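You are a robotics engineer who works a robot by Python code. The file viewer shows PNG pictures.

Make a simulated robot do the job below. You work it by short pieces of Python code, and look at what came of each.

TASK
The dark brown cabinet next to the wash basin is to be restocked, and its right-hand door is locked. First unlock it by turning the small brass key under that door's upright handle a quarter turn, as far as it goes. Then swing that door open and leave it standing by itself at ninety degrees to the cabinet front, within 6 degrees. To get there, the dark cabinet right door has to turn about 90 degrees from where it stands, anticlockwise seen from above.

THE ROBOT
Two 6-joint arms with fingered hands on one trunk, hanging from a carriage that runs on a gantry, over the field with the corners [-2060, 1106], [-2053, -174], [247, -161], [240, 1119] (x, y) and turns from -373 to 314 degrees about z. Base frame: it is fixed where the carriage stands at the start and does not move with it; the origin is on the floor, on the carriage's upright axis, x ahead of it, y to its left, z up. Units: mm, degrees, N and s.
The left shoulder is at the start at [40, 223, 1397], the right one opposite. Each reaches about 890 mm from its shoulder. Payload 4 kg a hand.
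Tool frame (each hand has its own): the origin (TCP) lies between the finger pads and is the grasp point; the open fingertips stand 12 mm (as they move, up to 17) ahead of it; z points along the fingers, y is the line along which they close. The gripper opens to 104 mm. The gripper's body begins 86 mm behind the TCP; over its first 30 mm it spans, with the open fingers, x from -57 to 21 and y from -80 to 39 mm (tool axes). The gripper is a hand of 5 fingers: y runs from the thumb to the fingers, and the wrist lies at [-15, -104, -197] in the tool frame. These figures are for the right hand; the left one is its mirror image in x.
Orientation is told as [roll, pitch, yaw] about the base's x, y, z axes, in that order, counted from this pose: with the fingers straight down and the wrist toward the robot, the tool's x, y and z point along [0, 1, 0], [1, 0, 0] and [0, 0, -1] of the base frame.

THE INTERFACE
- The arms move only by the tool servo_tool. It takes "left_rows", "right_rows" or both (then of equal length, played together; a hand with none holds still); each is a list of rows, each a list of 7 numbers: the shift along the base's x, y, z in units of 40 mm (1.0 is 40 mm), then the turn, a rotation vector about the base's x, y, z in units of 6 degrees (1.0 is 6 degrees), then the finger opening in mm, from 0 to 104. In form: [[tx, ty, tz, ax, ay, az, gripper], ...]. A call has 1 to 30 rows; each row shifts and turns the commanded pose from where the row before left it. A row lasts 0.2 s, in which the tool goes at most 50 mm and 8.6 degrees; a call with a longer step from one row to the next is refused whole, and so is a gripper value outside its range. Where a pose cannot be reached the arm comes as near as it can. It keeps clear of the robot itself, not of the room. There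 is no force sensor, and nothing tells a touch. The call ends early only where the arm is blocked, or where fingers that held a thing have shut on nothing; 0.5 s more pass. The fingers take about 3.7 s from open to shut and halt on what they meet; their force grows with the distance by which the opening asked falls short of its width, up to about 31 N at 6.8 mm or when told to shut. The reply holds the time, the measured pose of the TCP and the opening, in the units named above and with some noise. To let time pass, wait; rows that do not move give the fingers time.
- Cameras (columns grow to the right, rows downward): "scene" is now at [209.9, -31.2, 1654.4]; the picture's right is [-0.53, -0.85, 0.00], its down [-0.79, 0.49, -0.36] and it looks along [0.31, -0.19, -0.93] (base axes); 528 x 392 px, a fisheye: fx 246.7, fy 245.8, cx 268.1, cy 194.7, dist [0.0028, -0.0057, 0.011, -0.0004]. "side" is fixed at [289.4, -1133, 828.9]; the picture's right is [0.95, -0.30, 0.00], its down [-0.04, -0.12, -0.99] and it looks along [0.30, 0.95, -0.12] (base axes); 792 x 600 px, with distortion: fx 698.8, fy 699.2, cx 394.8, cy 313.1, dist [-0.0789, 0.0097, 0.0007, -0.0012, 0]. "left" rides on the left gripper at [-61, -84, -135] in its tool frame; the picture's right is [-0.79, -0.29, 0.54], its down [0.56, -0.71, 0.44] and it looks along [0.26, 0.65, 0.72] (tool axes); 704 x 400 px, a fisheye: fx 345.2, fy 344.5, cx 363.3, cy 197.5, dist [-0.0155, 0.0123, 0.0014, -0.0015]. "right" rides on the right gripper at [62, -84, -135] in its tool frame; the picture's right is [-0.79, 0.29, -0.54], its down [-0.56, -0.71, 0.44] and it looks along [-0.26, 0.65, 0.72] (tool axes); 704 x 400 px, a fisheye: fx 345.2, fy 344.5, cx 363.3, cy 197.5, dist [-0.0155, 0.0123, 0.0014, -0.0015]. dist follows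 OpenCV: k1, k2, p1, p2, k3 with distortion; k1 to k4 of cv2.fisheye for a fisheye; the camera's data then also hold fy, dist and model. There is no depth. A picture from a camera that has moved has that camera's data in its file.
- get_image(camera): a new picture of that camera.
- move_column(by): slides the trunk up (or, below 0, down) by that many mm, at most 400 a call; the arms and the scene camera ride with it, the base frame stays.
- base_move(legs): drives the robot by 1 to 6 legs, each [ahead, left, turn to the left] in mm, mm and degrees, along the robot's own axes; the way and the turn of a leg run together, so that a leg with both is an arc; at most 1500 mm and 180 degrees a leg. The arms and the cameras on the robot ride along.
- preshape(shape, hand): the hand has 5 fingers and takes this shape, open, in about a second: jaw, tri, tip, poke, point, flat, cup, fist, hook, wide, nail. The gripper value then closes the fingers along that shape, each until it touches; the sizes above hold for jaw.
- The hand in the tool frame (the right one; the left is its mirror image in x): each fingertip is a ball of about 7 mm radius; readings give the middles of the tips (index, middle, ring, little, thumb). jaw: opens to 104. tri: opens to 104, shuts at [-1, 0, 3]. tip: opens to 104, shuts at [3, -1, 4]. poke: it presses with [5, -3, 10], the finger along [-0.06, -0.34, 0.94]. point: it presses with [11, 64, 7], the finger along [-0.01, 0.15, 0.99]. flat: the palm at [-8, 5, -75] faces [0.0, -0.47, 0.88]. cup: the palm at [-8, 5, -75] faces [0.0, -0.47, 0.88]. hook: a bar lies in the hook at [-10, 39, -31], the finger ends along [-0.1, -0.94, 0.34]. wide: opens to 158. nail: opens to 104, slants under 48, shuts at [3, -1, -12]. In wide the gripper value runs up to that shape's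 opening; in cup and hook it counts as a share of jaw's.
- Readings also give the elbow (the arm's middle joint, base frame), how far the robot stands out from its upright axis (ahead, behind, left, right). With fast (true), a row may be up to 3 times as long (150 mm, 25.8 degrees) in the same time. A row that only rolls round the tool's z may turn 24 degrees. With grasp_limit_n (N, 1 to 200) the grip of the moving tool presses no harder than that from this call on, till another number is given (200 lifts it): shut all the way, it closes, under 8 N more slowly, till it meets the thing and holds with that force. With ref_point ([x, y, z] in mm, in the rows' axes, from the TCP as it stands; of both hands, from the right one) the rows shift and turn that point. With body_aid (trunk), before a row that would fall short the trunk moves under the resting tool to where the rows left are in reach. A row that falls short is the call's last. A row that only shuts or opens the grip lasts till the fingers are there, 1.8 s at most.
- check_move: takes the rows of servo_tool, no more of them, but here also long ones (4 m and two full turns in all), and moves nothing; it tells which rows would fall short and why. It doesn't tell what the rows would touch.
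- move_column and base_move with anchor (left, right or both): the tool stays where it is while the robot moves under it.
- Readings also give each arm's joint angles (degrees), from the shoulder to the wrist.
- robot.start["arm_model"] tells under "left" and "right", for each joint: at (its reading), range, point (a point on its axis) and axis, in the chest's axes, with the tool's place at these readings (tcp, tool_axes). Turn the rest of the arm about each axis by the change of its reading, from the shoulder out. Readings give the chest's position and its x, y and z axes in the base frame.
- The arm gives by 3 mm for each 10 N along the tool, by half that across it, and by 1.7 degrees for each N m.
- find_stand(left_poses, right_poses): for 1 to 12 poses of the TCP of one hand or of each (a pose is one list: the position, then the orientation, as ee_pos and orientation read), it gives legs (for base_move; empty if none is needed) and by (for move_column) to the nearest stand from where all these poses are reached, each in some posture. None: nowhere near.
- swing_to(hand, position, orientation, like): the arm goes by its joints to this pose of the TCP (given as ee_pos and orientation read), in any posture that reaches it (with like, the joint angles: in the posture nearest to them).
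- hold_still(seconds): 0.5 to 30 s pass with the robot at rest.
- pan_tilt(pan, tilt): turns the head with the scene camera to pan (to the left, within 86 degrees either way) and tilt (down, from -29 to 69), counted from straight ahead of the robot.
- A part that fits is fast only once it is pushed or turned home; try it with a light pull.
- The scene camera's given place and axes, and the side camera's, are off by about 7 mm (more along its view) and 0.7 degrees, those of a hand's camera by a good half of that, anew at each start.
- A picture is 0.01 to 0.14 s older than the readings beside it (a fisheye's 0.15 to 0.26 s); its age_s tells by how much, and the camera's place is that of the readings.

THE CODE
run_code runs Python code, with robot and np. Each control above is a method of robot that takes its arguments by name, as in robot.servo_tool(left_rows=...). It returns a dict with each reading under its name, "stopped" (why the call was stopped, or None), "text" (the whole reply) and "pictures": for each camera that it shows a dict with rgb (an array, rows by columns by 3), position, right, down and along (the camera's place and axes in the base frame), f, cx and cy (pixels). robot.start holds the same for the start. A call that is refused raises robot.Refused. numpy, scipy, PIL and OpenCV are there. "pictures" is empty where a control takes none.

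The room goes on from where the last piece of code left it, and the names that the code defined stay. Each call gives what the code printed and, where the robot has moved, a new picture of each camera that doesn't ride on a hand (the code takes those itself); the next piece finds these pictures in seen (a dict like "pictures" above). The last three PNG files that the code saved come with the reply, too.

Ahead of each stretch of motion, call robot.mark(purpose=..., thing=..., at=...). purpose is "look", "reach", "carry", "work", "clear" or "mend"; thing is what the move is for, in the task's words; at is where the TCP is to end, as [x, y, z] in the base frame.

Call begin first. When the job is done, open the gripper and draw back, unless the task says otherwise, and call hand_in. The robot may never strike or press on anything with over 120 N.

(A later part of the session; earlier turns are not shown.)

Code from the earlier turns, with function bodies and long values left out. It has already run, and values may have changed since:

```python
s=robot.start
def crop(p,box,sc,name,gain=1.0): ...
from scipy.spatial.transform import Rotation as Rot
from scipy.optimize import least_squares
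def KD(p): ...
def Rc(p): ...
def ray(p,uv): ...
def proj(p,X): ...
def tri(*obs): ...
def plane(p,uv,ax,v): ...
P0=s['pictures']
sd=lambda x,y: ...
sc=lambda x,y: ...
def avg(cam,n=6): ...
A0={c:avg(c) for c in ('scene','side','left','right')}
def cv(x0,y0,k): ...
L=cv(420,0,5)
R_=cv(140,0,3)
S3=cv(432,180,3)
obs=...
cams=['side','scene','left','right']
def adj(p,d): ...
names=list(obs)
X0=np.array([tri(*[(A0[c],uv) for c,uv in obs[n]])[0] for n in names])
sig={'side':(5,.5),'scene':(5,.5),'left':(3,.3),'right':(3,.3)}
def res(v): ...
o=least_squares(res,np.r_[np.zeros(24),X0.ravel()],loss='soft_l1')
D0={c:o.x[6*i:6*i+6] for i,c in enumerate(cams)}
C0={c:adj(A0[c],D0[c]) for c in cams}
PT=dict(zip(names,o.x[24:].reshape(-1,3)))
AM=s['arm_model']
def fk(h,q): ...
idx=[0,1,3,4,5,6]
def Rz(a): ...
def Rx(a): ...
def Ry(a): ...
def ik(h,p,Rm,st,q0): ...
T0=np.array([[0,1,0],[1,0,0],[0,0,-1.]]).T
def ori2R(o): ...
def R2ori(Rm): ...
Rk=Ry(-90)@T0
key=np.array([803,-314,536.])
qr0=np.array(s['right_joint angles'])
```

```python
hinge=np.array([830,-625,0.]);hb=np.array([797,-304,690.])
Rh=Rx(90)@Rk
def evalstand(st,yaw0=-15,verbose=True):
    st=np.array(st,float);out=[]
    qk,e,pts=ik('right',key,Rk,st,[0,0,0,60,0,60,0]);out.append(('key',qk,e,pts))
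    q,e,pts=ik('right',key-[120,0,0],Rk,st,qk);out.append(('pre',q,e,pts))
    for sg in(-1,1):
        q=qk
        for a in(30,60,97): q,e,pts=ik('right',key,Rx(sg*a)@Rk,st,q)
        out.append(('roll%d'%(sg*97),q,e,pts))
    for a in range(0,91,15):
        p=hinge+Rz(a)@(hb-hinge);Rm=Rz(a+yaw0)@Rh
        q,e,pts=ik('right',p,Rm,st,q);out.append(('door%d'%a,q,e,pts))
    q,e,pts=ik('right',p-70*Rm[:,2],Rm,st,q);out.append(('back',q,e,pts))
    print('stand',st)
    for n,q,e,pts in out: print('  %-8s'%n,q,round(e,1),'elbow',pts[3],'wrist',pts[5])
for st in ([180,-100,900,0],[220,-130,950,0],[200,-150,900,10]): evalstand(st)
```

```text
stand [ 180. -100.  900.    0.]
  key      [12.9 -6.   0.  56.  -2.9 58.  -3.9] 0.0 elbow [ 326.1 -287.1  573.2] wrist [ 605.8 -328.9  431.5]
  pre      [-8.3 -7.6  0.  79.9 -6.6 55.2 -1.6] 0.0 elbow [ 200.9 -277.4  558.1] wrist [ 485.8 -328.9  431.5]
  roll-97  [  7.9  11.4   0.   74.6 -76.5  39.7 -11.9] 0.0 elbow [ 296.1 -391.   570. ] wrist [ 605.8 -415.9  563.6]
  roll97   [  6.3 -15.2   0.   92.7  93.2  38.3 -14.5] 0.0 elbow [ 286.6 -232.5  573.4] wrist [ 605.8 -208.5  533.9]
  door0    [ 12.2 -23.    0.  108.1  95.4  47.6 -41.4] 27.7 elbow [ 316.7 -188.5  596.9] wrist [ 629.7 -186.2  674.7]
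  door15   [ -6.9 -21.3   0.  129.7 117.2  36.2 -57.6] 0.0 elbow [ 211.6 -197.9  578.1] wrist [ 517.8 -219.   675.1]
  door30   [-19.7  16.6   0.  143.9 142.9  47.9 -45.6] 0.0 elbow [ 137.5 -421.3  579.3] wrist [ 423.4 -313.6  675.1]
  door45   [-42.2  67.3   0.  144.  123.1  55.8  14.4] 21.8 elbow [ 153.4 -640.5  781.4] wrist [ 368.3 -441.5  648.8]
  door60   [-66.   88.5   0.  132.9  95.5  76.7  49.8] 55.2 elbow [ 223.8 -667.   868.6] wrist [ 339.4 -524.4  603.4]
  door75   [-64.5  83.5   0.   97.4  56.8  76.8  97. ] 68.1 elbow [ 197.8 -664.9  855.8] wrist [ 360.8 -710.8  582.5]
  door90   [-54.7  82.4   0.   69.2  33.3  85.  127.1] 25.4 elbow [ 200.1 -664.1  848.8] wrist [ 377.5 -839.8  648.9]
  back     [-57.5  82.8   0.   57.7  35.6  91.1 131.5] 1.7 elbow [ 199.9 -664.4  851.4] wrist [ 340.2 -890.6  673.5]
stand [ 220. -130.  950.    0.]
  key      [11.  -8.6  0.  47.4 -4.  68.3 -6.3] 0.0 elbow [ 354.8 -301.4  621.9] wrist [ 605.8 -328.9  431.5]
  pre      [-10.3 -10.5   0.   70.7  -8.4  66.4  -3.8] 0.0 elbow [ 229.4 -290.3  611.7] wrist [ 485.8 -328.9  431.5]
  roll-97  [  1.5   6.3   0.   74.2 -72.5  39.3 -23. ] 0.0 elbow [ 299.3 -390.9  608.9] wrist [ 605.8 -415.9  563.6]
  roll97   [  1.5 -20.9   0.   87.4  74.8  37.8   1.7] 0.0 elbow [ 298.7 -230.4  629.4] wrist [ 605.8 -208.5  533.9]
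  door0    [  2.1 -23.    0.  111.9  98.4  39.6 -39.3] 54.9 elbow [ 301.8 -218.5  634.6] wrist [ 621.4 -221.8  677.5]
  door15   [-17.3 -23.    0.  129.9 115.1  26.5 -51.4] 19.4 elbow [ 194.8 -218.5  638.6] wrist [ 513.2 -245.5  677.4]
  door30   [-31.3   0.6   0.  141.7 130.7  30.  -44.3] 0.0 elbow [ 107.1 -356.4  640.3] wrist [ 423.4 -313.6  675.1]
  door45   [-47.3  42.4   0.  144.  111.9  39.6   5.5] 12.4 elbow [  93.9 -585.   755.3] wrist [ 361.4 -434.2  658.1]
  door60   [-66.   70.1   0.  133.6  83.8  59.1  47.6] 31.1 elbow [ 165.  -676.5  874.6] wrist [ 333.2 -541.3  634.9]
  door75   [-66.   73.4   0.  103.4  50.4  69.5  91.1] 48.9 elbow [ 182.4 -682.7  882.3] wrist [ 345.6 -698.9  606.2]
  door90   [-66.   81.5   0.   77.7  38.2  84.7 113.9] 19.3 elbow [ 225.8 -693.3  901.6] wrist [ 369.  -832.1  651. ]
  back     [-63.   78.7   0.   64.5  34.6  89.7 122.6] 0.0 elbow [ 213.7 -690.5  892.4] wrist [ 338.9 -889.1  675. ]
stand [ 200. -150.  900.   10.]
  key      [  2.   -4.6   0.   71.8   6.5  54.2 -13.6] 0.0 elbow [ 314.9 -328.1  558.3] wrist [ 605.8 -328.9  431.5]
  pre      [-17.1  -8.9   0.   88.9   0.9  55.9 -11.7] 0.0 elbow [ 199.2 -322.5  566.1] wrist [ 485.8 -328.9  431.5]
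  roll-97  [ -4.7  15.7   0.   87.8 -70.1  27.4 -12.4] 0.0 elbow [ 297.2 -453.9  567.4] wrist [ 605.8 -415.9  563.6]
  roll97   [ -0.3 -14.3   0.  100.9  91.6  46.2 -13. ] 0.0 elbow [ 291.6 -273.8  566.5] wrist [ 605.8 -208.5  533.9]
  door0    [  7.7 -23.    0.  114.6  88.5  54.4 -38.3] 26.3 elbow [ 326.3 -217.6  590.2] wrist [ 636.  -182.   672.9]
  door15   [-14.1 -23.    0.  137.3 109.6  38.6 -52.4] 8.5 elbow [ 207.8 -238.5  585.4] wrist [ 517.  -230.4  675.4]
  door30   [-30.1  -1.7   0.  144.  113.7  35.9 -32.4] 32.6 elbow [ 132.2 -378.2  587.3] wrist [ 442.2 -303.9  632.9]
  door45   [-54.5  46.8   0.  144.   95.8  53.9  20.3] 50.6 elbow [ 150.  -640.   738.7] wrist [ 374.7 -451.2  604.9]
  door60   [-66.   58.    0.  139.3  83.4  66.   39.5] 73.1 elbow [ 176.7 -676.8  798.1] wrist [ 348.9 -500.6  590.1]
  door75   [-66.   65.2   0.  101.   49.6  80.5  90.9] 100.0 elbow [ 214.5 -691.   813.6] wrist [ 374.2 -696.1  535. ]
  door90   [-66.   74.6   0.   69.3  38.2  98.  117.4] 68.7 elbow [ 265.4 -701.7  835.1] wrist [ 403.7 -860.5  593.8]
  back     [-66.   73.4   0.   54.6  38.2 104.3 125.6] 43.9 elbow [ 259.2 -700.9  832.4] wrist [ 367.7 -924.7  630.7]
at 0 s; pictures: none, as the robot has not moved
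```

```python
def evalstand(st,dz,yaw0=-15):
    st=np.array(st,float);out=[]
    qk,e,pts=ik('right',key,Rk,st,[0,0,0,60,0,60,0]);out.append(('key',qk,e,pts))
    q,e,pts=ik('right',key-[120,0,0],Rk,st,qk);out.append(('pre',q,e,pts))
    for sg in(-1,1):
        q=qk
        for a in(30,60,97): q,e,pts=ik('right',key,Rx(sg*a)@Rk,st,q)
        out.append(('roll%d'%(sg*97),q,e,pts))
    s2=st+[0,0,dz,0]
    for a in range(0,91,15):
        p=hinge+Rz(a)@(hb-hinge);Rm=Rz(a+yaw0)@Rh
        q,e,pts=ik('right',p,Rm,s2,q);out.append(('door%d'%a,q,e,pts))
    q,e,pts=ik('right',p-70*Rm[:,2],Rm,s2,q);out.append(('back',q,e,pts))
    print('stand',st,dz)
    for n,q,e,pts in out: print('  %-8s'%n,q,round(e,1),'elbow',pts[3],'wrist',pts[5])
for st,dz in (([160,-150,900,0],150),([180,-150,920,0],160),([180,-150,900,-15],150),([220,-150,920,-20],140)): evalstand(st,dz)
```

```text
stand [ 160. -150.  900.    0.] 150
  key      [ 17.6 -10.7   0.   48.7  -4.1  60.5  -8.1] 0.0 elbow [ 331.1 -309.1  586.9] wrist [ 605.8 -328.9  431.5]
  pre      [ -4.8 -13.6   0.   75.2 -10.9  56.3  -4.1] 0.0 elbow [ 202.  -291.9  564.2] wrist [ 485.8 -328.9  431.5]
  roll-97  [ 11.1   4.9   0.   71.8 -83.   38.3 -11.6] 0.0 elbow [ 295.5 -402.5  569.3] wrist [ 605.8 -415.9  563.6]
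  roll97   [ 11.  -21.7   0.   84.3  82.1  40.1  -8.3] 0.0 elbow [ 290.8 -245.8  591.9] wrist [ 605.8 -208.5  533.9]
  door0    [ 22.2 -23.    0.   62.1  64.7  61.2   5.7] 27.5 elbow [ 347.7 -238.5  768.2] wrist [ 643.8 -176.7  657.8]
  door15   [ -5.8 -23.    0.  103.2  80.9  29.7 -15.3] 16.2 elbow [ 198.3 -238.5  731.8] wrist [ 516.3 -240.2  678.5]
  door30   [-21.4  -9.5   0.  119.  103.2  18.8 -23.2] 0.0 elbow [ 104.6 -316.2  722.9] wrist [ 423.4 -313.6  675.1]
  door45   [-32.5  18.9   0.  125.4 110.1  17.8  -4.5] 0.0 elbow [  50.5 -484.2  759.1] wrist [ 356.7 -429.5  675.1]
  door60   [-41.7  35.2   0.  118.2  53.6  19.3  64.5] 0.0 elbow [  35.6 -571.5  820. ] wrist [ 322.2 -558.6  675. ]
  door75   [-42.1  49.3   0.   94.4  18.3  42.7 111.5] 0.0 elbow [  72.1 -633.9  863.2] wrist [ 322.3 -692.3  675. ]
  door90   [-19.2  49.5   0.   54.6 -12.   76.3 140.1] 0.0 elbow [ 154.9 -634.7  829.1] wrist [ 357.  -821.5  675. ]
  back     [  2.3  48.6   0.   18.1 -26.  100.  141.3] 0.0 elbow [ 239.5 -631.   823.7] wrist [ 338.9 -889.1  675. ]
stand [ 180. -150.  920.    0.] 160
  key      [ 15.7 -10.6   0.   47.2  -4.3  63.9  -8. ] 0.0 elbow [ 340.5 -309.7  602.5] wrist [ 605.8 -328.9  431.5]
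  pre      [ -6.6 -13.3   0.   72.9 -10.5  60.3  -4.4] 0.0 elbow [ 211.7 -294.   583.8] wrist [ 485.8 -328.9  431.5]
  roll-97  [  7.7   4.5   0.   72.5 -79.9  38.3 -16. ] 0.0 elbow [ 296.2 -399.9  584.1] wrist [ 605.8 -415.9  563.6]
  roll97   [  8.  -22.3   0.   84.3  77.8  39.5  -3.8] 0.0 elbow [ 294.1 -242.4  608.9] wrist [ 605.8 -208.5  533.9]
  door0    [ 20.9 -23.    0.   57.3  61.   64.1  12.2] 25.6 elbow [ 361.3 -238.5  794.9] wrist [ 643.7 -173.2  655.2]
  door15   [ -8.  -23.    0.   99.8  71.7  30.1  -4.4] 18.3 elbow [ 206.1 -238.5  762.1] wrist [ 517.  -242.6  677.7]
  door30   [-23.7 -13.4   0.  115.3  81.4  16.3  -3.8] 0.0 elbow [ 113.3 -293.2  761.3] wrist [ 423.4 -313.6  675.1]
  door45   [-34.5  10.9   0.  121.4  83.3  13.1  16.1] 0.0 elbow [  53.4 -437.8  784.4] wrist [ 356.7 -429.5  675.1]
  door60   [-40.6  26.8   0.  108.6  24.5  23.6  87.7] 0.0 elbow [  43.3 -528.2  827. ] wrist [ 322.2 -558.6  675. ]
  door75   [-39.6  43.5   0.   87.3   9.4  47.4 115.9] 0.0 elbow [  84.2 -609.9  868.4] wrist [ 322.3 -692.3  675. ]
  door90   [-16.5  46.    0.   46.8 -15.7  81.9 138. ] 0.0 elbow [ 181.2 -620.4  842.1] wrist [ 357.  -821.5  675. ]
  back     [  7.8  46.5   0.    5.1 -31.6 106.2 135.5] 7.3 elbow [ 281.9 -622.5  849.3] wrist [ 334.7 -882.2  681.9]
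stand [ 180. -150.  900.  -15.] 150
  key      [ 27.  -20.3   0.   27.2 -16.   69.7  -5.8] 0.0 elbow [ 359.2 -305.2  626.1] wrist [ 605.8 -328.9  431.5]
  pre      [ -0.8 -22.1   0.   64.2 -28.6  61.7   4.8] 0.0 elbow [ 219.3 -257.3  580.8] wrist [ 485.8 -328.9  431.5]
  roll-97  [ 17.5  -8.9   0.   62.2 -95.2  47.6 -15.2] 0.0 elbow [ 301.3 -358.4  584.8] wrist [ 605.8 -415.9  563.6]
  roll97   [ 44.7 -23.    0.    2.   28.5  63.   59.8] 86.3 elbow [ 431.8 -309.1  696.2] wrist [ 625.3 -287.6  442.9]
  door0    [ 44.6 -23.    0.    2.   32.6  71.   49.5] 111.9 elbow [ 431.4 -309.   845.8] wrist [ 622.  -284.5  590.1]
  door15   [ 36.5 -23.    0.    2.   21.8  82.4  58.6] 104.4 elbow [ 401.1 -300.9  813.3] wrist [ 562.7 -273.9  539.7]
  door30   [ 30.1 -21.5   0.    2.   15.1  91.   67.5] 132.7 elbow [ 374.  -302.   788.3] wrist [ 509.7 -278.5  501.5]
  door45   [ 25.   -4.6   0.    2.  -11.1  94.9  94.7] 155.2 elbow [ 334.6 -393.5  751.9] wrist [ 446.5 -461.1  464.8]
  door60   [ 25.3  12.4   0.    2.  -32.5  99.8 116.6] 140.5 elbow [ 306.8 -491.3  758.9] wrist [ 408.1 -640.4  502.6]
  door75   [-16.8  34.4   0.   81.4 -30.6  48.2 147.3] 0.0 elbow [  59.5 -549.7  769.3] wrist [ 322.3 -692.4  675. ]
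  door90   [  7.5  38.    0.   43.9 -42.9  84.  151.7] 0.0 elbow [ 169.1 -597.3  785.1] wrist [ 357.  -821.5  675. ]
  back     [ 31.5  40.3   0.    2.  -57.2 104.4 139.1] 2.9 elbow [ 260.6 -632.8  841.9] wrist [ 336.9 -886.3  677.6]
stand [ 220. -150.  920.  -20.] 140
  key      [ 23.9 -22.6   0.   24.9 -21.2  73.8  -4.7] 0.0 elbow [ 373.3 -302.6  641.6] wrist [ 605.8 -328.9  431.5]
  pre      [ -3.6 -23.    0.   61.  -33.5  67.6   7.1] 1.9 elbow [ 237.  -250.4  602. ] wrist [ 486.2 -331.5  430.3]
  roll-97  [ 13.3 -12.4   0.   63.4 -97.4  51.2 -18.6] 0.0 elbow [ 306.7 -340.3  599.8] wrist [ 605.8 -415.9  563.6]
  roll97   [ 38.5 -23.    0.    2.   14.   65.1  68.4] 104.4 elbow [ 435.  -322.4  691.1] wrist [ 612.9 -317.7  427.5]
  door0    [ 38.4 -23.    0.    2.   17.9  74.   57.2] 136.4 elbow [ 434.6 -322.3  830.7] wrist [ 609.4 -315.1  564.6]
  door15   [ 31.3 -23.    0.    2.   11.1  84.7  63.6] 117.4 elbow [ 406.3 -312.   805.1] wrist [ 554.3 -297.   524.3]
  door30   [ 25.9 -22.9   0.    2.    8.9  93.1  69.3] 134.2 elbow [ 383.  -303.8  788.2] wrist [ 507.4 -281.1  497. ]
  door45   [ 22.3  -5.8   0.    2.  -15.8  97.   95.1] 154.5 elbow [ 341.8 -394.6  754.9] wrist [ 441.9 -461.5  463.8]
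  door60   [ 23.8  10.9   0.    2.  -36.2 101.7 115.9] 138.9 elbow [ 313.2 -490.7  763.1] wrist [ 402.5 -638.3  501.9]
  door75   [-15.4  32.    0.   79.5 -36.3  53.3 149.3] 0.0 elbow [  73.5 -528.2  770.7] wrist [ 322.3 -692.4  675. ]
  door90   [  9.6  35.6   0.   42.2 -47.9  87.8 151.2] 0.0 elbow [ 184.7 -587.5  789. ] wrist [ 357.  -821.5  675. ]
  back     [ 32.5  38.3   0.    2.  -61.4 105.7 137.8] 4.7 elbow [ 268.6 -631.9  848.4] wrist [ 335.9 -884.5  679.3]
at 0 s; pictures: none, as the robot has not moved
```

```python
import time
MOD={}
for h in AM:
    m=AM[h];ax=np.array(m['axis'])[idx];ax/=np.linalg.norm(ax,axis=1)[:,None]
    Ks=np.array([[[0,-a[2],a[1]],[a[2],0,-a[0]],[-a[1],a[0],0]] for a in ax])
    MOD[h]=dict(p=np.array(m['point'])[idx],a=ax,K=Ks,K2=Ks@Ks,at=np.array(m['at'])[idx],rg=np.array(m['range'])[idx],tcp=np.array(m['tcp']),T=np.array(m['tool_axes']).T)
I3=np.eye(3)
def fkb(h,Q):
    m=MOD[h];n=len(Q);Rm=np.tile(I3,(n,1,1));t=np.zeros((n,3));P=[];A=[]
    d=np.radians(Q-m['at'])
    for i in range(6):
        P.append(Rm@m['p'][i]+t);A.append(Rm@m['a'][i])
        Ri=I3+np.sin(d[:,i])[:,None,None]*m['K'][i]+(1-np.cos(d[:,i]))[:,None,None]*m['K2'][i]
        t=t+np.einsum('nij,nj->ni',Rm,m['p'][i]-Ri@m['p'][i]);Rm=Rm@Ri
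    return Rm@m['tcp']+t,Rm@m['T'],np.stack(P,1),np.stack(A,1)
def ikb(h,p,Rm,ST,Q,it=15):
    m=MOD[h];n=len(ST);B=Rot.from_euler('z',ST[:,3:4],degrees=True).as_matrix()
    pc=np.einsum('nji,nj->ni',B,p-ST[:,:3]);Rl=B.transpose(0,2,1)@Rm;Q=Q.copy()
    for k in range(it):
        a,b,P,A=fkb(h,Q)
        e=np.c_[pc-a,200*Rot.from_matrix(Rl@b.transpose(0,2,1)).as_rotvec()]
        if k==it-1:break
        J=np.concatenate([np.cross(A,a[:,None]-P),200*A],2).transpose(0,2,1)
        dq=np.degrees(np.linalg.solve(J.transpose(0,2,1)@J+30*np.eye(6),(J.transpose(0,2,1)@e[...,None]))[...,0])
        dq*=np.minimum(1,15/(np.abs(dq).max(1)+1e-9))[:,None]
        Q=np.clip(Q+dq,m['rg'][:,0],m['rg'][:,1])
    return Q,np.linalg.norm(e,axis=1),np.einsum('nij,nkj->nki',B,P)+ST[:,None,:3]
def margin(Q,e):
    rg=MOD['right']['rg'];mg=np.minimum(Q-rg[:,0],rg[:,1]-Q);mg[:,2]=np.minimum(mg[:,2],Q[:,2]-20)
    return np.minimum(mg.min(1),np.abs(Q[:,4])-10)-e
rng=np.random.default_rng(0);n=4000
ST=np.c_[rng.uniform(60,240,n),rng.uniform(-155,0,n),rng.uniform(880,1200,n),rng.uniform(-10,40,n)]
y0=rng.uniform(-15,15,n);pit=rng.uniform(0,15,n)
t0=time.time()
for tot in(90,70):
    Q=np.tile([10,-15,80,70,45,0.],(n,1));M=np.full(n,99.);EX=np.full(n,999.)
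    for a in list(range(0,91,10))+[-1]:
        aa=90 if a<0 else a
        Rm=Rot.from_euler('z',(y0+aa*tot/90)[:,None],degrees=True).as_matrix()@Rot.from_euler('y',pit[:,None],degrees=True).as_matrix()@Rh
        p=hinge+Rz(aa)@(hb-hinge)-(50*Rm[:,:,2] if a<0 else 0)
        Q,e,P=ikb('right',p,Rm,ST,Q);M=np.minimum(M,margin(Q,e));EX=np.minimum(EX,P[:,2,0]+np.maximum(0,P[:,2,1]+500))
    sc_=np.minimum(M,(EX-60)/5)
    for i in np.argsort(-sc_)[:8]: print(tot,ST[i],round(y0[i]),round(pit[i]),M[i].round(1),EX[i].round())
print(time.time()-t0)
```

```text
90 [  95.9 -145.6 1062.1    8.8] -13 7 1.3 81.0
90 [ 128.6 -131.9 1075.8   13. ] -10 8 -15.9 114.0
90 [  85.2 -127.4 1029.     4.3] -13 5 -17.3 65.0
90 [ 123.3 -128.9 1025.1    8.1] -8 4 -17.8 103.0
90 [ 123.5 -154.6 1010.7    3. ] -2 2 -18.7 74.0
90 [ 132.  -141.7 1121.2   -5.2] -12 14 -24.0 51.0
90 [ 182.  -130.7 1057.7    1.9] -7 5 -24.8 76.0
90 [ 209.  -130.3 1077.5   12. ] -14 4 -25.3 113.0
70 [ 118.  -139.8 1133.    14.8] -2 13 9.5 108.0
70 [ 158.2 -104.2 1141.5   13.7] -14 10 9.9 103.0
70 [ 144.  -123.6 1145.9   19.6] -14 7 8.5 116.0
70 [ 193.9 -114.3 1114.9    7. ] -1 13 7.5 104.0
70 [ 120.1 -137.7 1103.9   18.5] -13 2 7.4 101.0
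70 [  65.9 -112.  1084.3   18.1] -11 4 7.4 111.0
70 [ 162.4  -74.1 1125.6    9.7] -13 13 7.3 109.0
70 [ 152.3 -141.  1048.3    1.8] 10 10 9.3 96.0
5.80959415435791
at 0 s; pictures: none, as the robot has not moved
```

```python
def ik1(h,p,Rm,st,q,it=30):
    Q,e,P=ikb(h,np.array(p,float),Rm,np.array([st],float),np.array([q],float),it);return Q[0],e[0],P[0]
def evalstand(st,dz,yaw0,yaw1,pit):
    st=np.array(st,float);out=[]
    qk,e,pts=ik1('right',key,Rk,st,[10,0,60,0,60,0]);out.append(('key',qk,e,pts))
    q,e,pts=ik1('right',key-[120,0,0],Rk,st,qk);out.append(('pre',q,e,pts))
    for sg in(-1,1):
        q=qk
        for a in(30,60,97): q,e,pts=ik1('right',key,Rx(sg*a)@Rk,st,q)
        out.append(('roll%d'%(sg*97),q,e,pts))
    s2=st+[0,0,dz,0]
    for a in range(0,91,15):
        p=hinge+Rz(a)@(hb-hinge);Rm=Rz(yaw0+(yaw1-yaw0)*a/90)@Ry(pit)@Rh
        q,e,pts=ik1('right',p,Rm,s2,q);out.append(('door%d'%a,q,e,pts))
    q,e,pts=ik1('right',p-70*Rm[:,2],Rm,s2,q);out.append(('back',q,e,pts))
    print('stand',st,dz)
    for n,q,e,pts in out: print('  %-8s'%n,q,round(e,1),'elbow',pts[2],'wrist',pts[4])
evalstand([150,-135,920,12],190,3,70,8)
evalstand([170,-135,920,8],190,5,70,8)
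```

```text
stand [ 150. -135.  920.   12.] 190
  key      [ 11.1   0.   56.5  11.   60.4 -12.8] 0.0 elbow [ 329.3 -324.9  588.1] wrist [ 605.8 -328.9  431.5]
  pre      [ -9.8  -3.3  80.1   8.4  57.9 -14. ] 0.0 elbow [ 203.2 -331.3  576.3] wrist [ 485.8 -328.9  431.5]
  roll-97  [  1.8  17.3  76.2 -60.7  29.5 -21.3] 0.0 elbow [ 296.5 -436.4  592.5] wrist [ 605.8 -415.9  563.6]
  roll97   [ 7.1 -6.7 90.3 95.2 50.  -7.7] 0.0 elbow [ 298.  -290.5  584.6] wrist [ 605.8 -208.5  533.9]
  door0    [  5.8  -6.5  88.   95.7  47.5 -16. ] 0.0 elbow [ 290.8 -293.   773. ] wrist [ 594.4 -210.   702.7]
  door15   [-12.1   0.1 106.8 107.3  36.8 -21.5] 0.0 elbow [ 193.7 -354.2  767.2] wrist [ 498.1 -270.5  702.7]
  door30   [-27.6  14.4 117.  113.1  30.8 -13. ] 0.0 elbow [ 128.4 -455.2  800.7] wrist [ 417.8 -353.5  702.7]
  door45   [-41.8  31.1 119.4  98.2  29.   16. ] 0.0 elbow [ 102.2 -554.8  870.3] wrist [ 358.9 -454.8  702.7]
  door60   [-53.   43.6 110.5  65.9  34.8  57.7] 0.0 elbow [ 108.2 -614.6  935.9] wrist [ 325.3 -568.6  702.6]
  door75   [-54.4  50.4  88.9  37.1  49.5  93.4] 0.0 elbow [ 133.3 -637.6  957.9] wrist [ 319.8 -688.6  702.6]
  door90   [-34.4  49.   48.6   5.7  75.  123.5] 0.0 elbow [ 189.  -620.1  906.6] wrist [ 343.3 -807.7  702.6]
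  back     [ -8.8  47.4   3.6 -12.2 102.6 131.1] 13.0 elbow [ 282.5 -593.6  875. ] wrist [ 316.3 -861.4  712. ]
stand [ 170. -135.  920.    8.] 190
  key      [ 10.7  -3.4  56.6   5.6  60.5 -10.6] 0.0 elbow [ 330.1 -316.9  588. ] wrist [ 605.8 -328.9  431.5]
  pre      [-10.1  -6.5  79.3   1.9  58.4 -10.2] 0.0 elbow [ 205.2 -315.8  578.1] wrist [ 485.8 -328.9  431.5]
  roll-97  [  2.4  13.8  76.8 -67.3  32.3 -18.4] 0.0 elbow [ 295.8 -425.2  587.3] wrist [ 605.8 -415.9  563.6]
  roll97   [  5.8 -11.9  90.9  90.6  45.8  -7.9] 0.0 elbow [ 294.1 -271.2  588. ] wrist [ 605.8 -208.5  533.9]
  door0    [  3.7 -10.5  89.8  93.3  41.4 -17.5] 0.0 elbow [ 283.4 -281.2  774.2] wrist [ 591.3 -217.1  702.7]
  door15   [-13.6  -3.2 107.7 107.1  30.3 -24.5] 0.0 elbow [ 187.3 -338.4  768.9] wrist [ 496.6 -276.8  702.7]
  door30   [-27.9  12.  117.5 113.9  24.6 -16.6] 0.0 elbow [ 120.9 -439.1  798.4] wrist [ 417.6 -358.7  702.7]
  door45   [-40.9  28.4 119.8  95.1  22.7  15.7] 0.0 elbow [  89.9 -536.8  861.4] wrist [ 359.5 -458.6  702.7]
  door60   [-50.4  40.1 110.   54.9  29.8  64.3] 0.0 elbow [  89.7 -595.3  919. ] wrist [ 326.2 -571.1  702.6]
  door75   [-51.2  48.9  88.4  28.8  47.7  98.3] 0.0 elbow [ 120.8 -628.8  944.5] wrist [ 320.5 -689.7  702.6]
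  door90   [-31.8  48.8  50.    0.7  74.3 125.1] 0.0 elbow [ 183.8 -619.6  901.3] wrist [ 343.3 -807.7  702.6]
  back     [ -4.3  47.7   2.7 -18.4 103.5 129.7] 6.0 elbow [ 288.8 -600.4  876.7] wrist [ 318.2 -867.4  712.7]
at 0 s; pictures: none, as the robot has not moved
```

```python
STK=np.array([170,-135,920,10.])
CAM={'left':(np.array([-61,-84,-135.]),None),'right':(np.array([62,-84,-135.]),None)}
for h in CAM:
    Rt=ori2R(s[h+'_orientation']);CAM[h]=(Rt.T@(P0[h]['position']-np.array(s[h+'_ee_pos'])),Rt.T@Rc(P0[h]))
def camat(h,p,Rm):
    q=dict(P0[h]);q['position']=p+Rm@CAM[h][0];M=Rm@CAM[h][1];q['right'],q['down'],q['along']=M.T;return q
def fkw(h,q,st):
    a,b,P,_=fkb(h,np.array([q],float));B=Rz(st[3]);return B@a[0]+st[:3],B@b[0],P[0]@B.T+st[:3]
ql0=np.array(s['left_joint angles'])[idx]
def f(q):
    p,Rm,P=fkw('left',q,STK);c=camat('left',p,Rm);uv=proj(c,key)[0]
    return np.r_[(q-ql0)/40,(uv-[560,130])/30,max(0,p[0]-600)/10,max(0,90-p[1])/10,max(0,90-P[4,1])/10,max(0,60-P[2,0])/10,max(0,420-p[2])/10,max(0,25-q[4])/3]
rgL=MOD['left']['rg'];o=least_squares(f,[20,0,70,120,40,-120],bounds=(rgL[:,0]+8,rgL[:,1]-12));qL=o.x
p,Rm,P=fkw('left',qL,STK);print(qL,p,R2ori(Rm),P[2],P[4],proj(camat('left',p,Rm),[key,hb]))
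def rows_from(poses,p0,R0,g):
    rows=[];g=np.broadcast_to(g,(len(poses),))
    for (p,Rm),gg in zip(poses,g):
        rows.append([*((p-p0)/40),*(np.degrees(Rot.from_matrix(Rm@R0.T).as_rotvec())/6),float(gg)]);p0,R0=p,Rm
    return [[float(x) for x in r] for r in rows]
def ease(n): t=np.arange(1,n+1)/n;return 0.5*t+0.5*(3*t*t-2*t**3)
def line(p0,R0,p1,R1,n):
    rv=Rot.from_matrix(R1@R0.T).as_rotvec()
    return [(p0+(p1-p0)*t,Rot.from_rotvec(rv*t).as_matrix()@R0) for t in ease(n)]
def pose(r,h='right'): return np.array(r[h+'_ee_pos']),ori2R(r[h+'_orientation'])
ST0=np.array([-0.5,-0.7,1397.9,0])
N=15
lp=[fkw('left',ql0+(qL-ql0)*t,ST0)[:2] for t in ease(N)]
lrows=rows_from(lp,*pose(s,'left'),103.5)
pr=Rz(-10)@(key-[130,0,0]-STK[:3])+ST0[:3];Rr=Rz(-10)@Rk
rrows=rows_from(line(*pose(s),pr,Rr,N),*pose(s),np.linspace(98,34,N))
print(pr,[x[0] for x in lp[::3]])
print(robot.check_move(left_rows=lrows,right_rows=rrows)['text'])
print(np.abs(np.array(lrows)).max(0),np.abs(np.array(rrows)).max(0))
```

```text
[  4.7  39.6  70.  152.   24.5 -96.8] [601.2 555.5 419.2] [-10.  -33.7  55.2] [183.6 316.3 658. ] [450.8 424.7 520.6] [[556.5 125.8]
 [426.4 152.2]]
[ 463.8 -264.3 1013.9] [array([627.8, -40.6, 826.8]), array([649.3, 103.4, 782.8]), array([633.9, 304.4, 760.6]), array([589.9, 483.6, 795.9]), array([555.2, 581. , 862.6])]
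left hand would fall short: row 7, 8, 9, 10, 11, 12, 13, 14, 15 (row 7: joint 3 at its end (1 is at the shoulder); short by 35.0 mm and 3.0 degrees; another posture of the arm reaches the last pose; with body_aid the robot looks for a place from which the rows are in reach)
right hand would fall short: row 5, 6 (row 5: the arm can't take that pose from this posture; short by 9.0 mm and 3.0 degrees; another posture of the arm reaches the last pose; with body_aid the robot looks for a place from which the rows are in reach)
left fingertips at the last pose, as now bent (base frame): [[587.0, 632.0, 928.0], [575.0, 648.0, 925.0], [560.0, 663.0, 925.0], [533.0, 674.0, 934.0], [511.0, 570.0, 862.0]]
right fingertips at the last pose, as now bent (base frame): [[469.0, -254.0, 1072.0], [466.0, -275.0, 1073.0], [459.0, -295.0, 1073.0], [437.0, -315.0, 1069.0], [466.0, -265.0, 955.0]]
[  0.4   1.7   0.6   0.3   0.5   1.  103.5] [ 0.4  0.2  0.4  0.1  1.2  0.1 98. ]
at 0 s; pictures: scene, side
```

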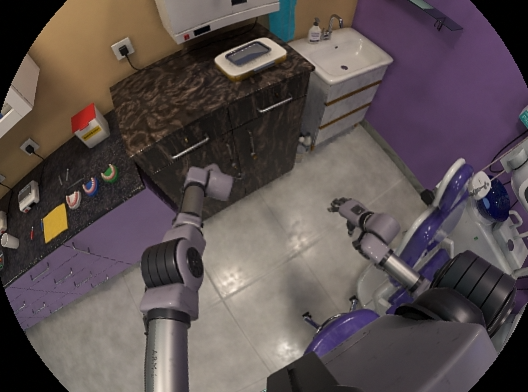

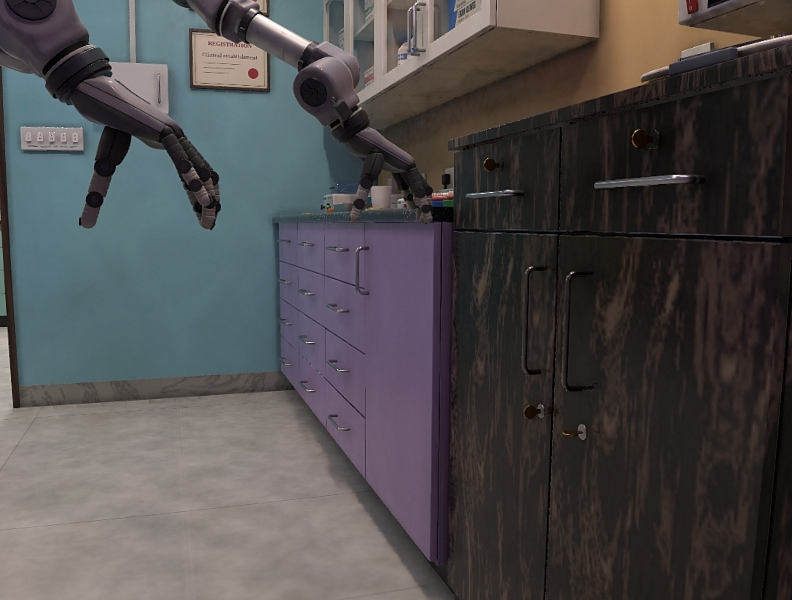

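```python
def f(q):
    p,Rm,P=fkw('left',q,STK);c=camat('left',p,Rm);uv=proj(c,key)[0]
    return np.r_[(q-ql0)/40,(uv-[560,110])/80,max(0,p[0]-600)/10,(70-p[1])/30,max(0,70-P[4,1])/10,max(0,60-P[2,0])/10,max(0,420-p[2])/10,max(0,25-q[4])/3]
o=least_squares(f,[20,0,70,120,40,-120],bounds=(rgL[:,0]+8,rgL[:,1]-12));qL=o.x
p,Rm,P=fkw('left',qL,STK);print(qL,p,R2ori(Rm),P[2],P[4],proj(camat('left',p,Rm),[key,hb]))
N=15
lp=[fkw('left',ql0+(qL-ql0)*t,ST0)[:2] for t in ease(N)]
lrows=rows_from(lp,*fkw('left',ql0,ST0)[:2],103.5)
qR,e,_=ik1('right',pr,Rr,ST0,[-10,-5,80,5,58,-10]);qr6=qr0[idx]
rp=[fkw('right',qr6+(qR-qr6)*t,ST0)[:2] for t in ease(N)]
rrows=rows_from(rp,*fkw('right',qr6,ST0)[:2],np.linspace(98,34,N))
print(qR,[x[0] for x in lp[::2]],[x[0] for x in rp[::2]])
print(robot.check_move(left_rows=lrows,right_rows=rrows)['text'])
print(np.abs(np.array(lrows)).max(0),np.abs(np.array(rrows)).max(0))
```

```text
[  20.8   -7.4   81.9  146.   103.  -158.9] [603.7 128.3 412.9] [26.2 23.5 49.5] [325.5  73.6 611.7] [645.1  63.4 622.9] [[  582.2   106.2]
 [-1464.1  1175.1]]
[-13.   -5.6  82.2   4.3  58.7 -11.8] [array([622.6, -56.8, 836.5]), array([627.9, -21.5, 833.9]), array([624.1,  23.9, 833.8]), array([606.6,  72.3, 838.4]), array([576.2, 115.9, 848.4]), array([538.4, 149.4, 862.6]), array([501. , 171.3, 878.1]), array([472.4, 183.2, 890.8])] [array([ 280.1, -359.3,  832.7]), array([ 319.7, -347.8,  839.8]), array([ 365.4, -333.6,  857.2]), array([ 407.9, -318.3,  885.8]), array([ 439.6, -302.7,  922.2]), array([ 457.7, -287.7,  959.7]), array([ 464. , -274.3,  991.9]), array([ 463.8, -264.3, 1013.9])]
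left hand would fall short: row 7, 8, 9, 10, 11, 12, 13, 14, 15 (row 7: joint 3 at its end (1 is at the shoulder); short by 19.0 mm and 3.0 degrees; another posture of the arm reaches the last pose; with body_aid the robot looks for a place from which the rows are in reach)
left fingertips at the last pose, as now bent (base frame): [[517.0, 209.0, 859.0], [508.0, 227.0, 867.0], [501.0, 243.0, 878.0], [497.0, 258.0, 905.0], [430.0, 149.0, 911.0]]
right fingertips at the last pose, as now bent (base frame): [[469.0, -253.0, 1071.0], [466.0, -274.0, 1072.0], [459.0, -294.0, 1072.0], [437.0, -314.0, 1068.0], [466.0, -264.0, 954.0]]
[  0.5   0.6   0.2   0.3   0.5   0.5 103.5] [ 0.6  0.2  0.5  0.1  1.3  0.3 98. ]
at 0 s; pictures: scene, side
```

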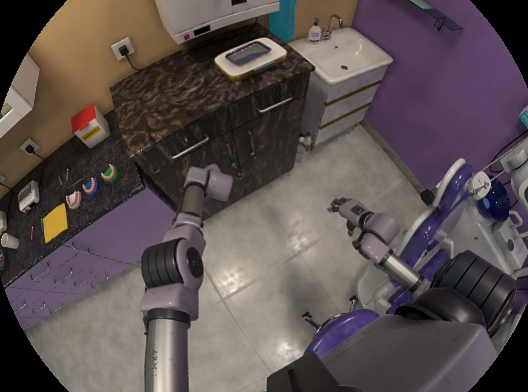

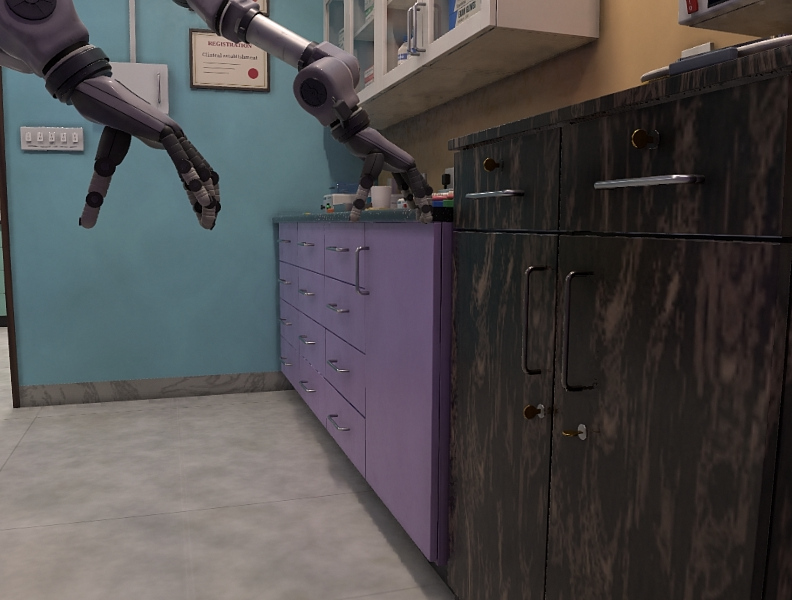

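```python
for qL in ([15,-5,60,136,30,-133],[10,-5,65,145,35,-140],[12,-3,62,150,30,-150]):
    p,Rm,P=fkw('left',qL,STK);p0_,R0_,_=fkw('left',qL,ST0);print(qL,p,R2ori(Rm),P[2],P[4],'|',p0_,R2ori(R0_))
qL=np.array([12,-3,62,150,30,-150.])
print([fkw('left',ql0+(qL-ql0)*t,ST0)[0] for t in np.linspace(0,1,6)])
```

```text
[15, -5, 60, 136, 30, -133] [717.5 135.  289.6] [  2.  -16.2  28.6] [292.1  82.5 596.7] [577.   67.8 450.1] | [585.6 170.2 767.5] [  2.  -16.2  18.6]
[10, -5, 65, 145, 35, -140] [674.1 117.2 270.8] [ 1.3 -9.3 29.7] [263.9  77.5 587.6] [551.7  59.5 448.9] | [539.7 160.2 748.7] [ 1.3 -9.3 19.7]
[12, -3, 62, 150, 30, -150] [690.1 127.9 274.7] [  4.4 -11.   21.5] [273.3  91.3 590.1] [559.6  76.2 448.9] | [557.4 167.9 752.6] [  4.4 -11.   11.5]
[array([618.9, -69. , 838. ]), array([625.8, -30.3, 808.9]), array([622.7,  16.9, 783.4]), array([609.4,  68.4, 764. ]), array([587. , 120.2, 753.2]), array([557.4, 167.9, 752.6])]
at 0 s; pictures: none, as the robot has not moved
```

```python
qL=np.array([-12,-2,85,150,38,-150.])
p,Rm,P=fkw('left',qL,STK);pl,Rl,_=fkw('left',qL,ST0);print(p,P[2],P[4],pl,R2ori(Rl))
assert p[0]<620 and p[2]>200
def brief(r):
    print({k:r[k] for k in ('stopped','clock','right_ee_pos','right_orientation','right_width','right_joint angles','right_elbow','chest position','robot x, y, heading') if k in r})
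fl=lambda v:[float(x) for x in v]
robot.mark(purpose='clear',thing='left hand, away from the dark cabinet',at=fl(pl))
r=robot.swing_to(hand='left',position=fl(pl),orientation=fl(R2ori(Rl)),like=fl(np.insert(qL,2,0)))
print(r['stopped'],r['left_ee_pos'],r['left_joint angles'])
robot.mark(purpose='reach',thing='small brass key of the right door',at=fl(pr))
r=robot.preshape(shape='tri',hand='right')
print(r['right_fingertips'])
r=robot.servo_tool(right_rows=rrows)
print(r['text'])
```

```text
[514.4 127.2 239.8] [131.5  72.4 577.3] [415.   64.3 430. ] [384.2 197.7 717.7] [ 8.4 -3.6 15.6]
None [383.5, 199.0, 719.1] [-12.4, -2.0, 0.0, 85.6, 150.2, 37.8, -150.3]
[[10.8, 57.5, 2.6], [-9.7, 59.0, 4.5], [-26.0, -7.4, -52.2], [-42.6, -10.3, -55.6], [-0.1, -59.1, 2.2]]
clock: 7.1
left_ee_pos: [383.9, 198.8, 718.8]
left_orientation: [8.4, -3.8, 15.4]
left_width: 103.5
left_shape: jaw
left_fingertips: [[-10.9, 57.9, 2.9], [10.6, 58.9, 4.0], [30.6, 59.1, -0.5], [54.6, 55.0, -18.4], [0.0, -59.1, 1.9]]
left_joint angles: [-12.3, -2.1, 0.0, 85.4, 150.1, 37.9, -150.3]
left_elbow: [-4.9, 210.7, 1055.1]
right_ee_pos: [463.4, -262.3, 1012.5]
right_orientation: [156.5, -89.8, -166.6]
right_width: 34.5
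right_shape: tri
right_fingertips: [[8.0, 23.4, 5.1], [-9.7, 22.7, 3.8], [-26.6, -7.2, -54.2], [-41.8, -9.8, -62.4], [1.5, -24.9, 3.0]]
right_joint angles: [-12.9, -5.8, 0.0, 82.1, 4.2, 58.9, -12.0]
right_elbow: [-6.0, -188.4, 1057.6]
right joints allow a turn about the tool's z of: [20.0, -120.0]
trunk travel left (down, up): [-570.0, 230.0]
robot x, y, heading: [-2.7, 0.4, 0.2]
stands out: [480.0, 94.0, 280.0, 311.0]
chest position: [-0.4, -0.6, 1397.8]
chest axes: [[1.0, 0.0, 0.0001], [0.0, 1.0, 0.0001], [-0.0001, -0.0001, 1.0]]
head pan, tilt: [-32.0, 68.8]
at 7 s; pictures: scene, side
```

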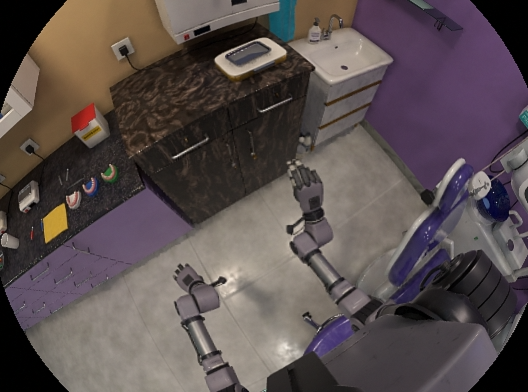

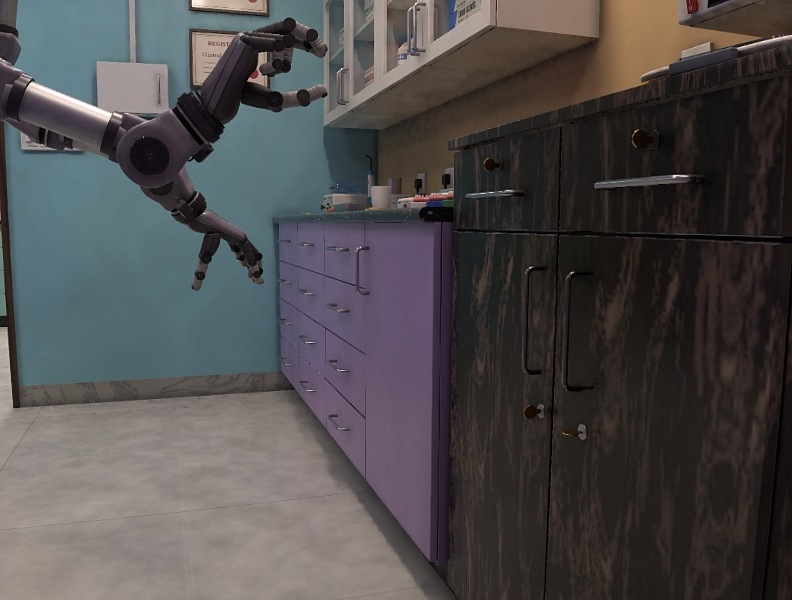

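```python
r1=r;A1={c:avg(c,4) for c in ('scene','side','right')}
pn,Rn=pose(r)
for sg in (1,-1):
    pk=pn+130*Rn[:,2]
    ps=line(pn,Rn,pk,Rn,4)+[(pk,Rn@Rz(sg*a)) for a in range(8,105,8)]
    print(sg,robot.check_move(right_rows=rows_from(ps,pn,Rn,34))['text'])
crop(A1['right'],(0,0,704,400),2,'r.png',1.4)
crop(A1['side'],(230,0,350,130),8,'a.png',1.4)
print(proj(C0['side'],pn+np.array(r['right_fingertips'])@Rn.T),proj(A0['side'],pn+np.array(r['right_fingertips'])@Rn.T))
```

```text
1 every row is in reach
right fingertips at the last pose, as now bent (base frame): [[592.0, -311.0, 1016.0], [593.0, -307.0, 998.0], [540.0, -264.0, 990.0], [535.0, -256.0, 975.0], [599.0, -263.0, 1020.0]]
-1 every row is in reach
right fingertips at the last pose, as now bent (base frame): [[600.0, -267.0, 1000.0], [600.0, -263.0, 1018.0], [538.0, -277.0, 1040.0], [531.0, -275.0, 1056.0], [591.0, -311.0, 1019.0]]
[[320.1  50.5]
 [319.3  47.6]
 [270.8  69. ]
 [263.1  68.4]
 [319.   89.1]] [[321.8  59.2]
 [321.1  56.4]
 [272.8  77.6]
 [265.1  77.1]
 [320.7  97.6]]
at 7 s; pictures: scene, side, r.png, a.png
```

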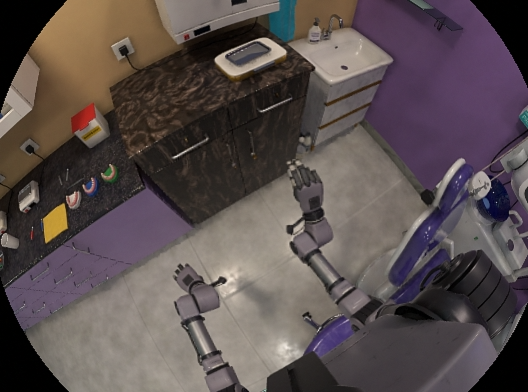

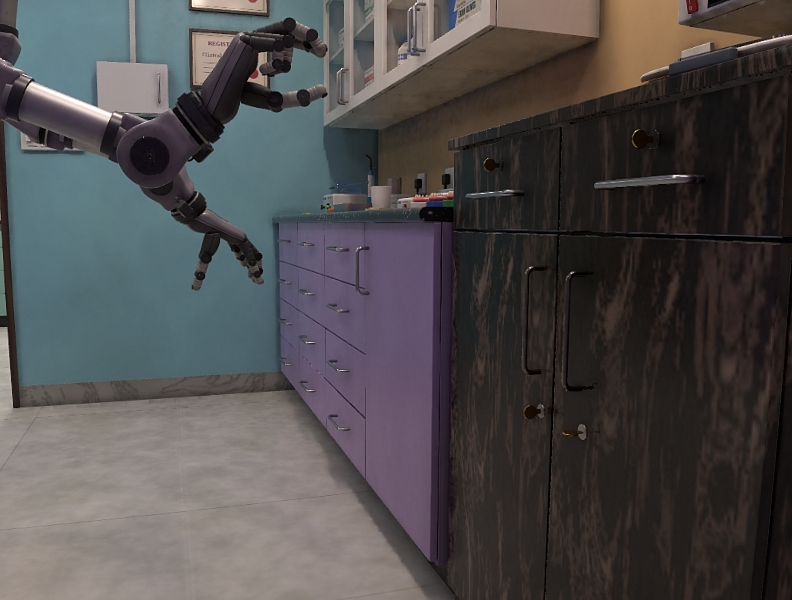

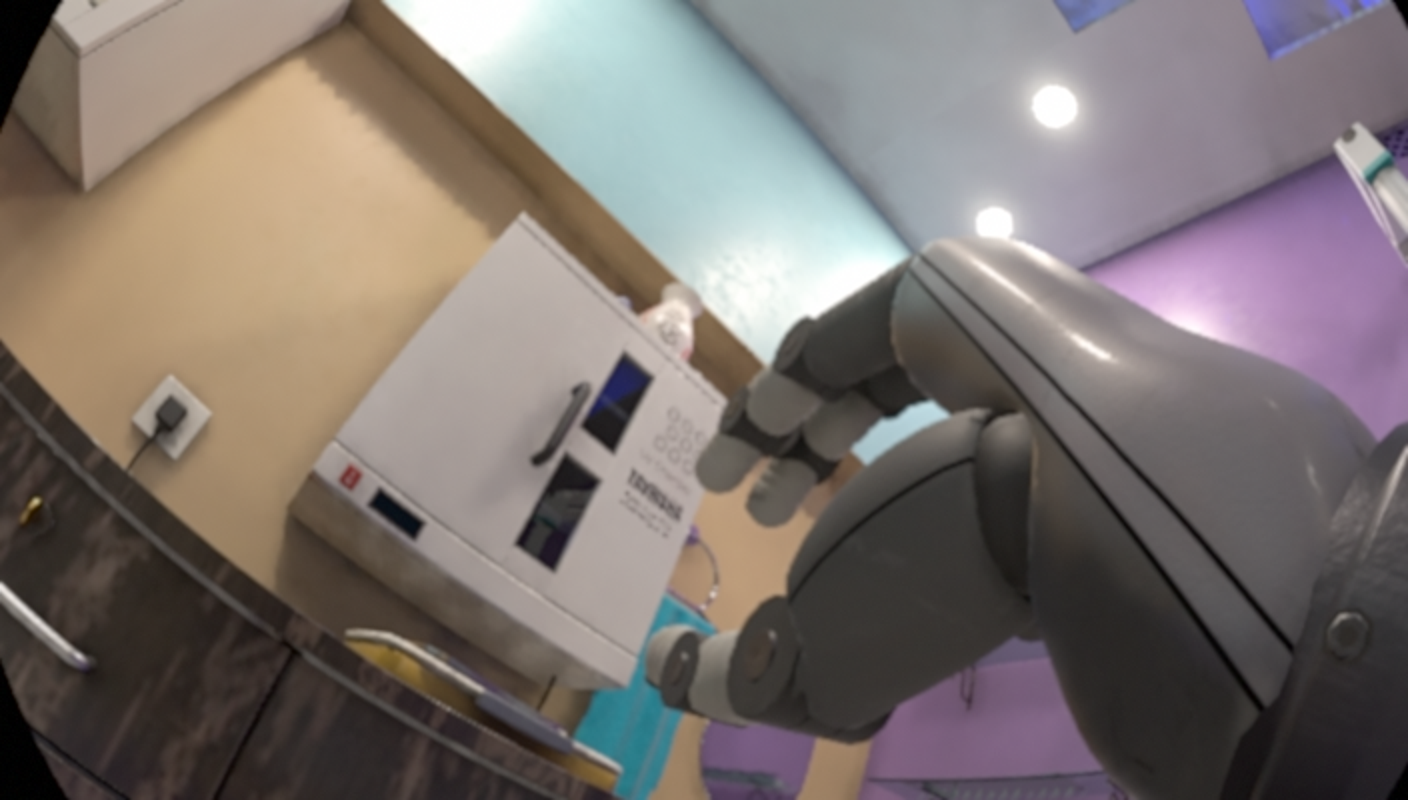

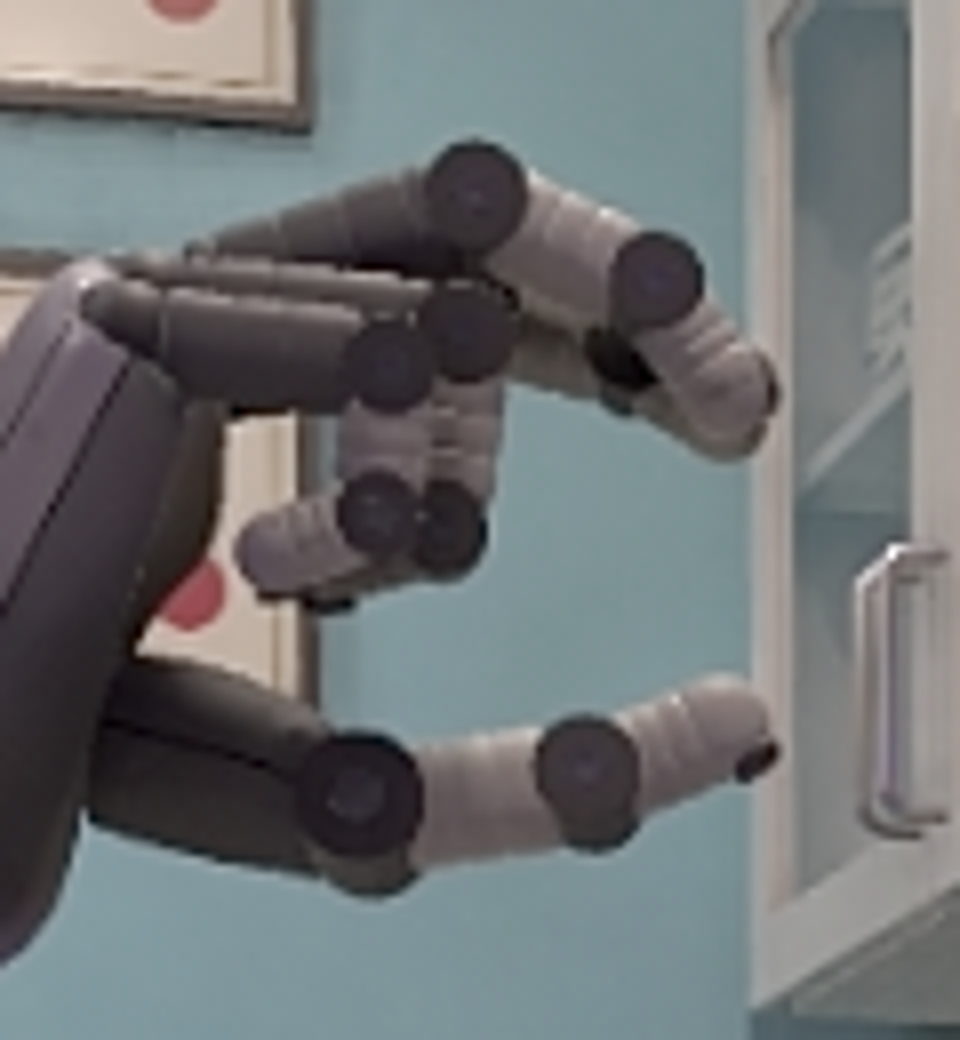

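```python
robot.mark(purpose='reach',thing='small brass key of the right door',at=[673,-314,1013])
r=robot.base_move(legs=[[159,-150,9.8]]);brief(r);print(r['left_ee_pos'],r['left_elbow'],r['stands out'])
r2=r;A2={c:avg(c,4) for c in ('scene','side','right')}
crop(A1['scene'],(264,130,528,392),4,'a.png',1.3)
crop(A2['scene'],(264,130,528,392),4,'b.png',1.3)
```

```text
{'stopped': None, 'clock': 9.1, 'right_ee_pos': [671.0, -317.2, 1013.8], 'right_orientation': [163.4, -89.9, -163.8], 'right_width': 34.2, 'right_joint angles': [-13.0, -5.7, 0.0, 82.2, 4.2, 58.8, -11.9], 'right_elbow': [193.3, -324.6, 1056.6], 'chest position': [168.9, -135.4, 1395.9], 'robot x, y, heading': [170.5, -135.4, 9.9]}
[514.5, 123.6, 718.6] [129.2, 69.2, 1053.0] [480.0, 94.0, 280.0, 312.0]
at 9 s; pictures: scene, side, a.png, b.png
```

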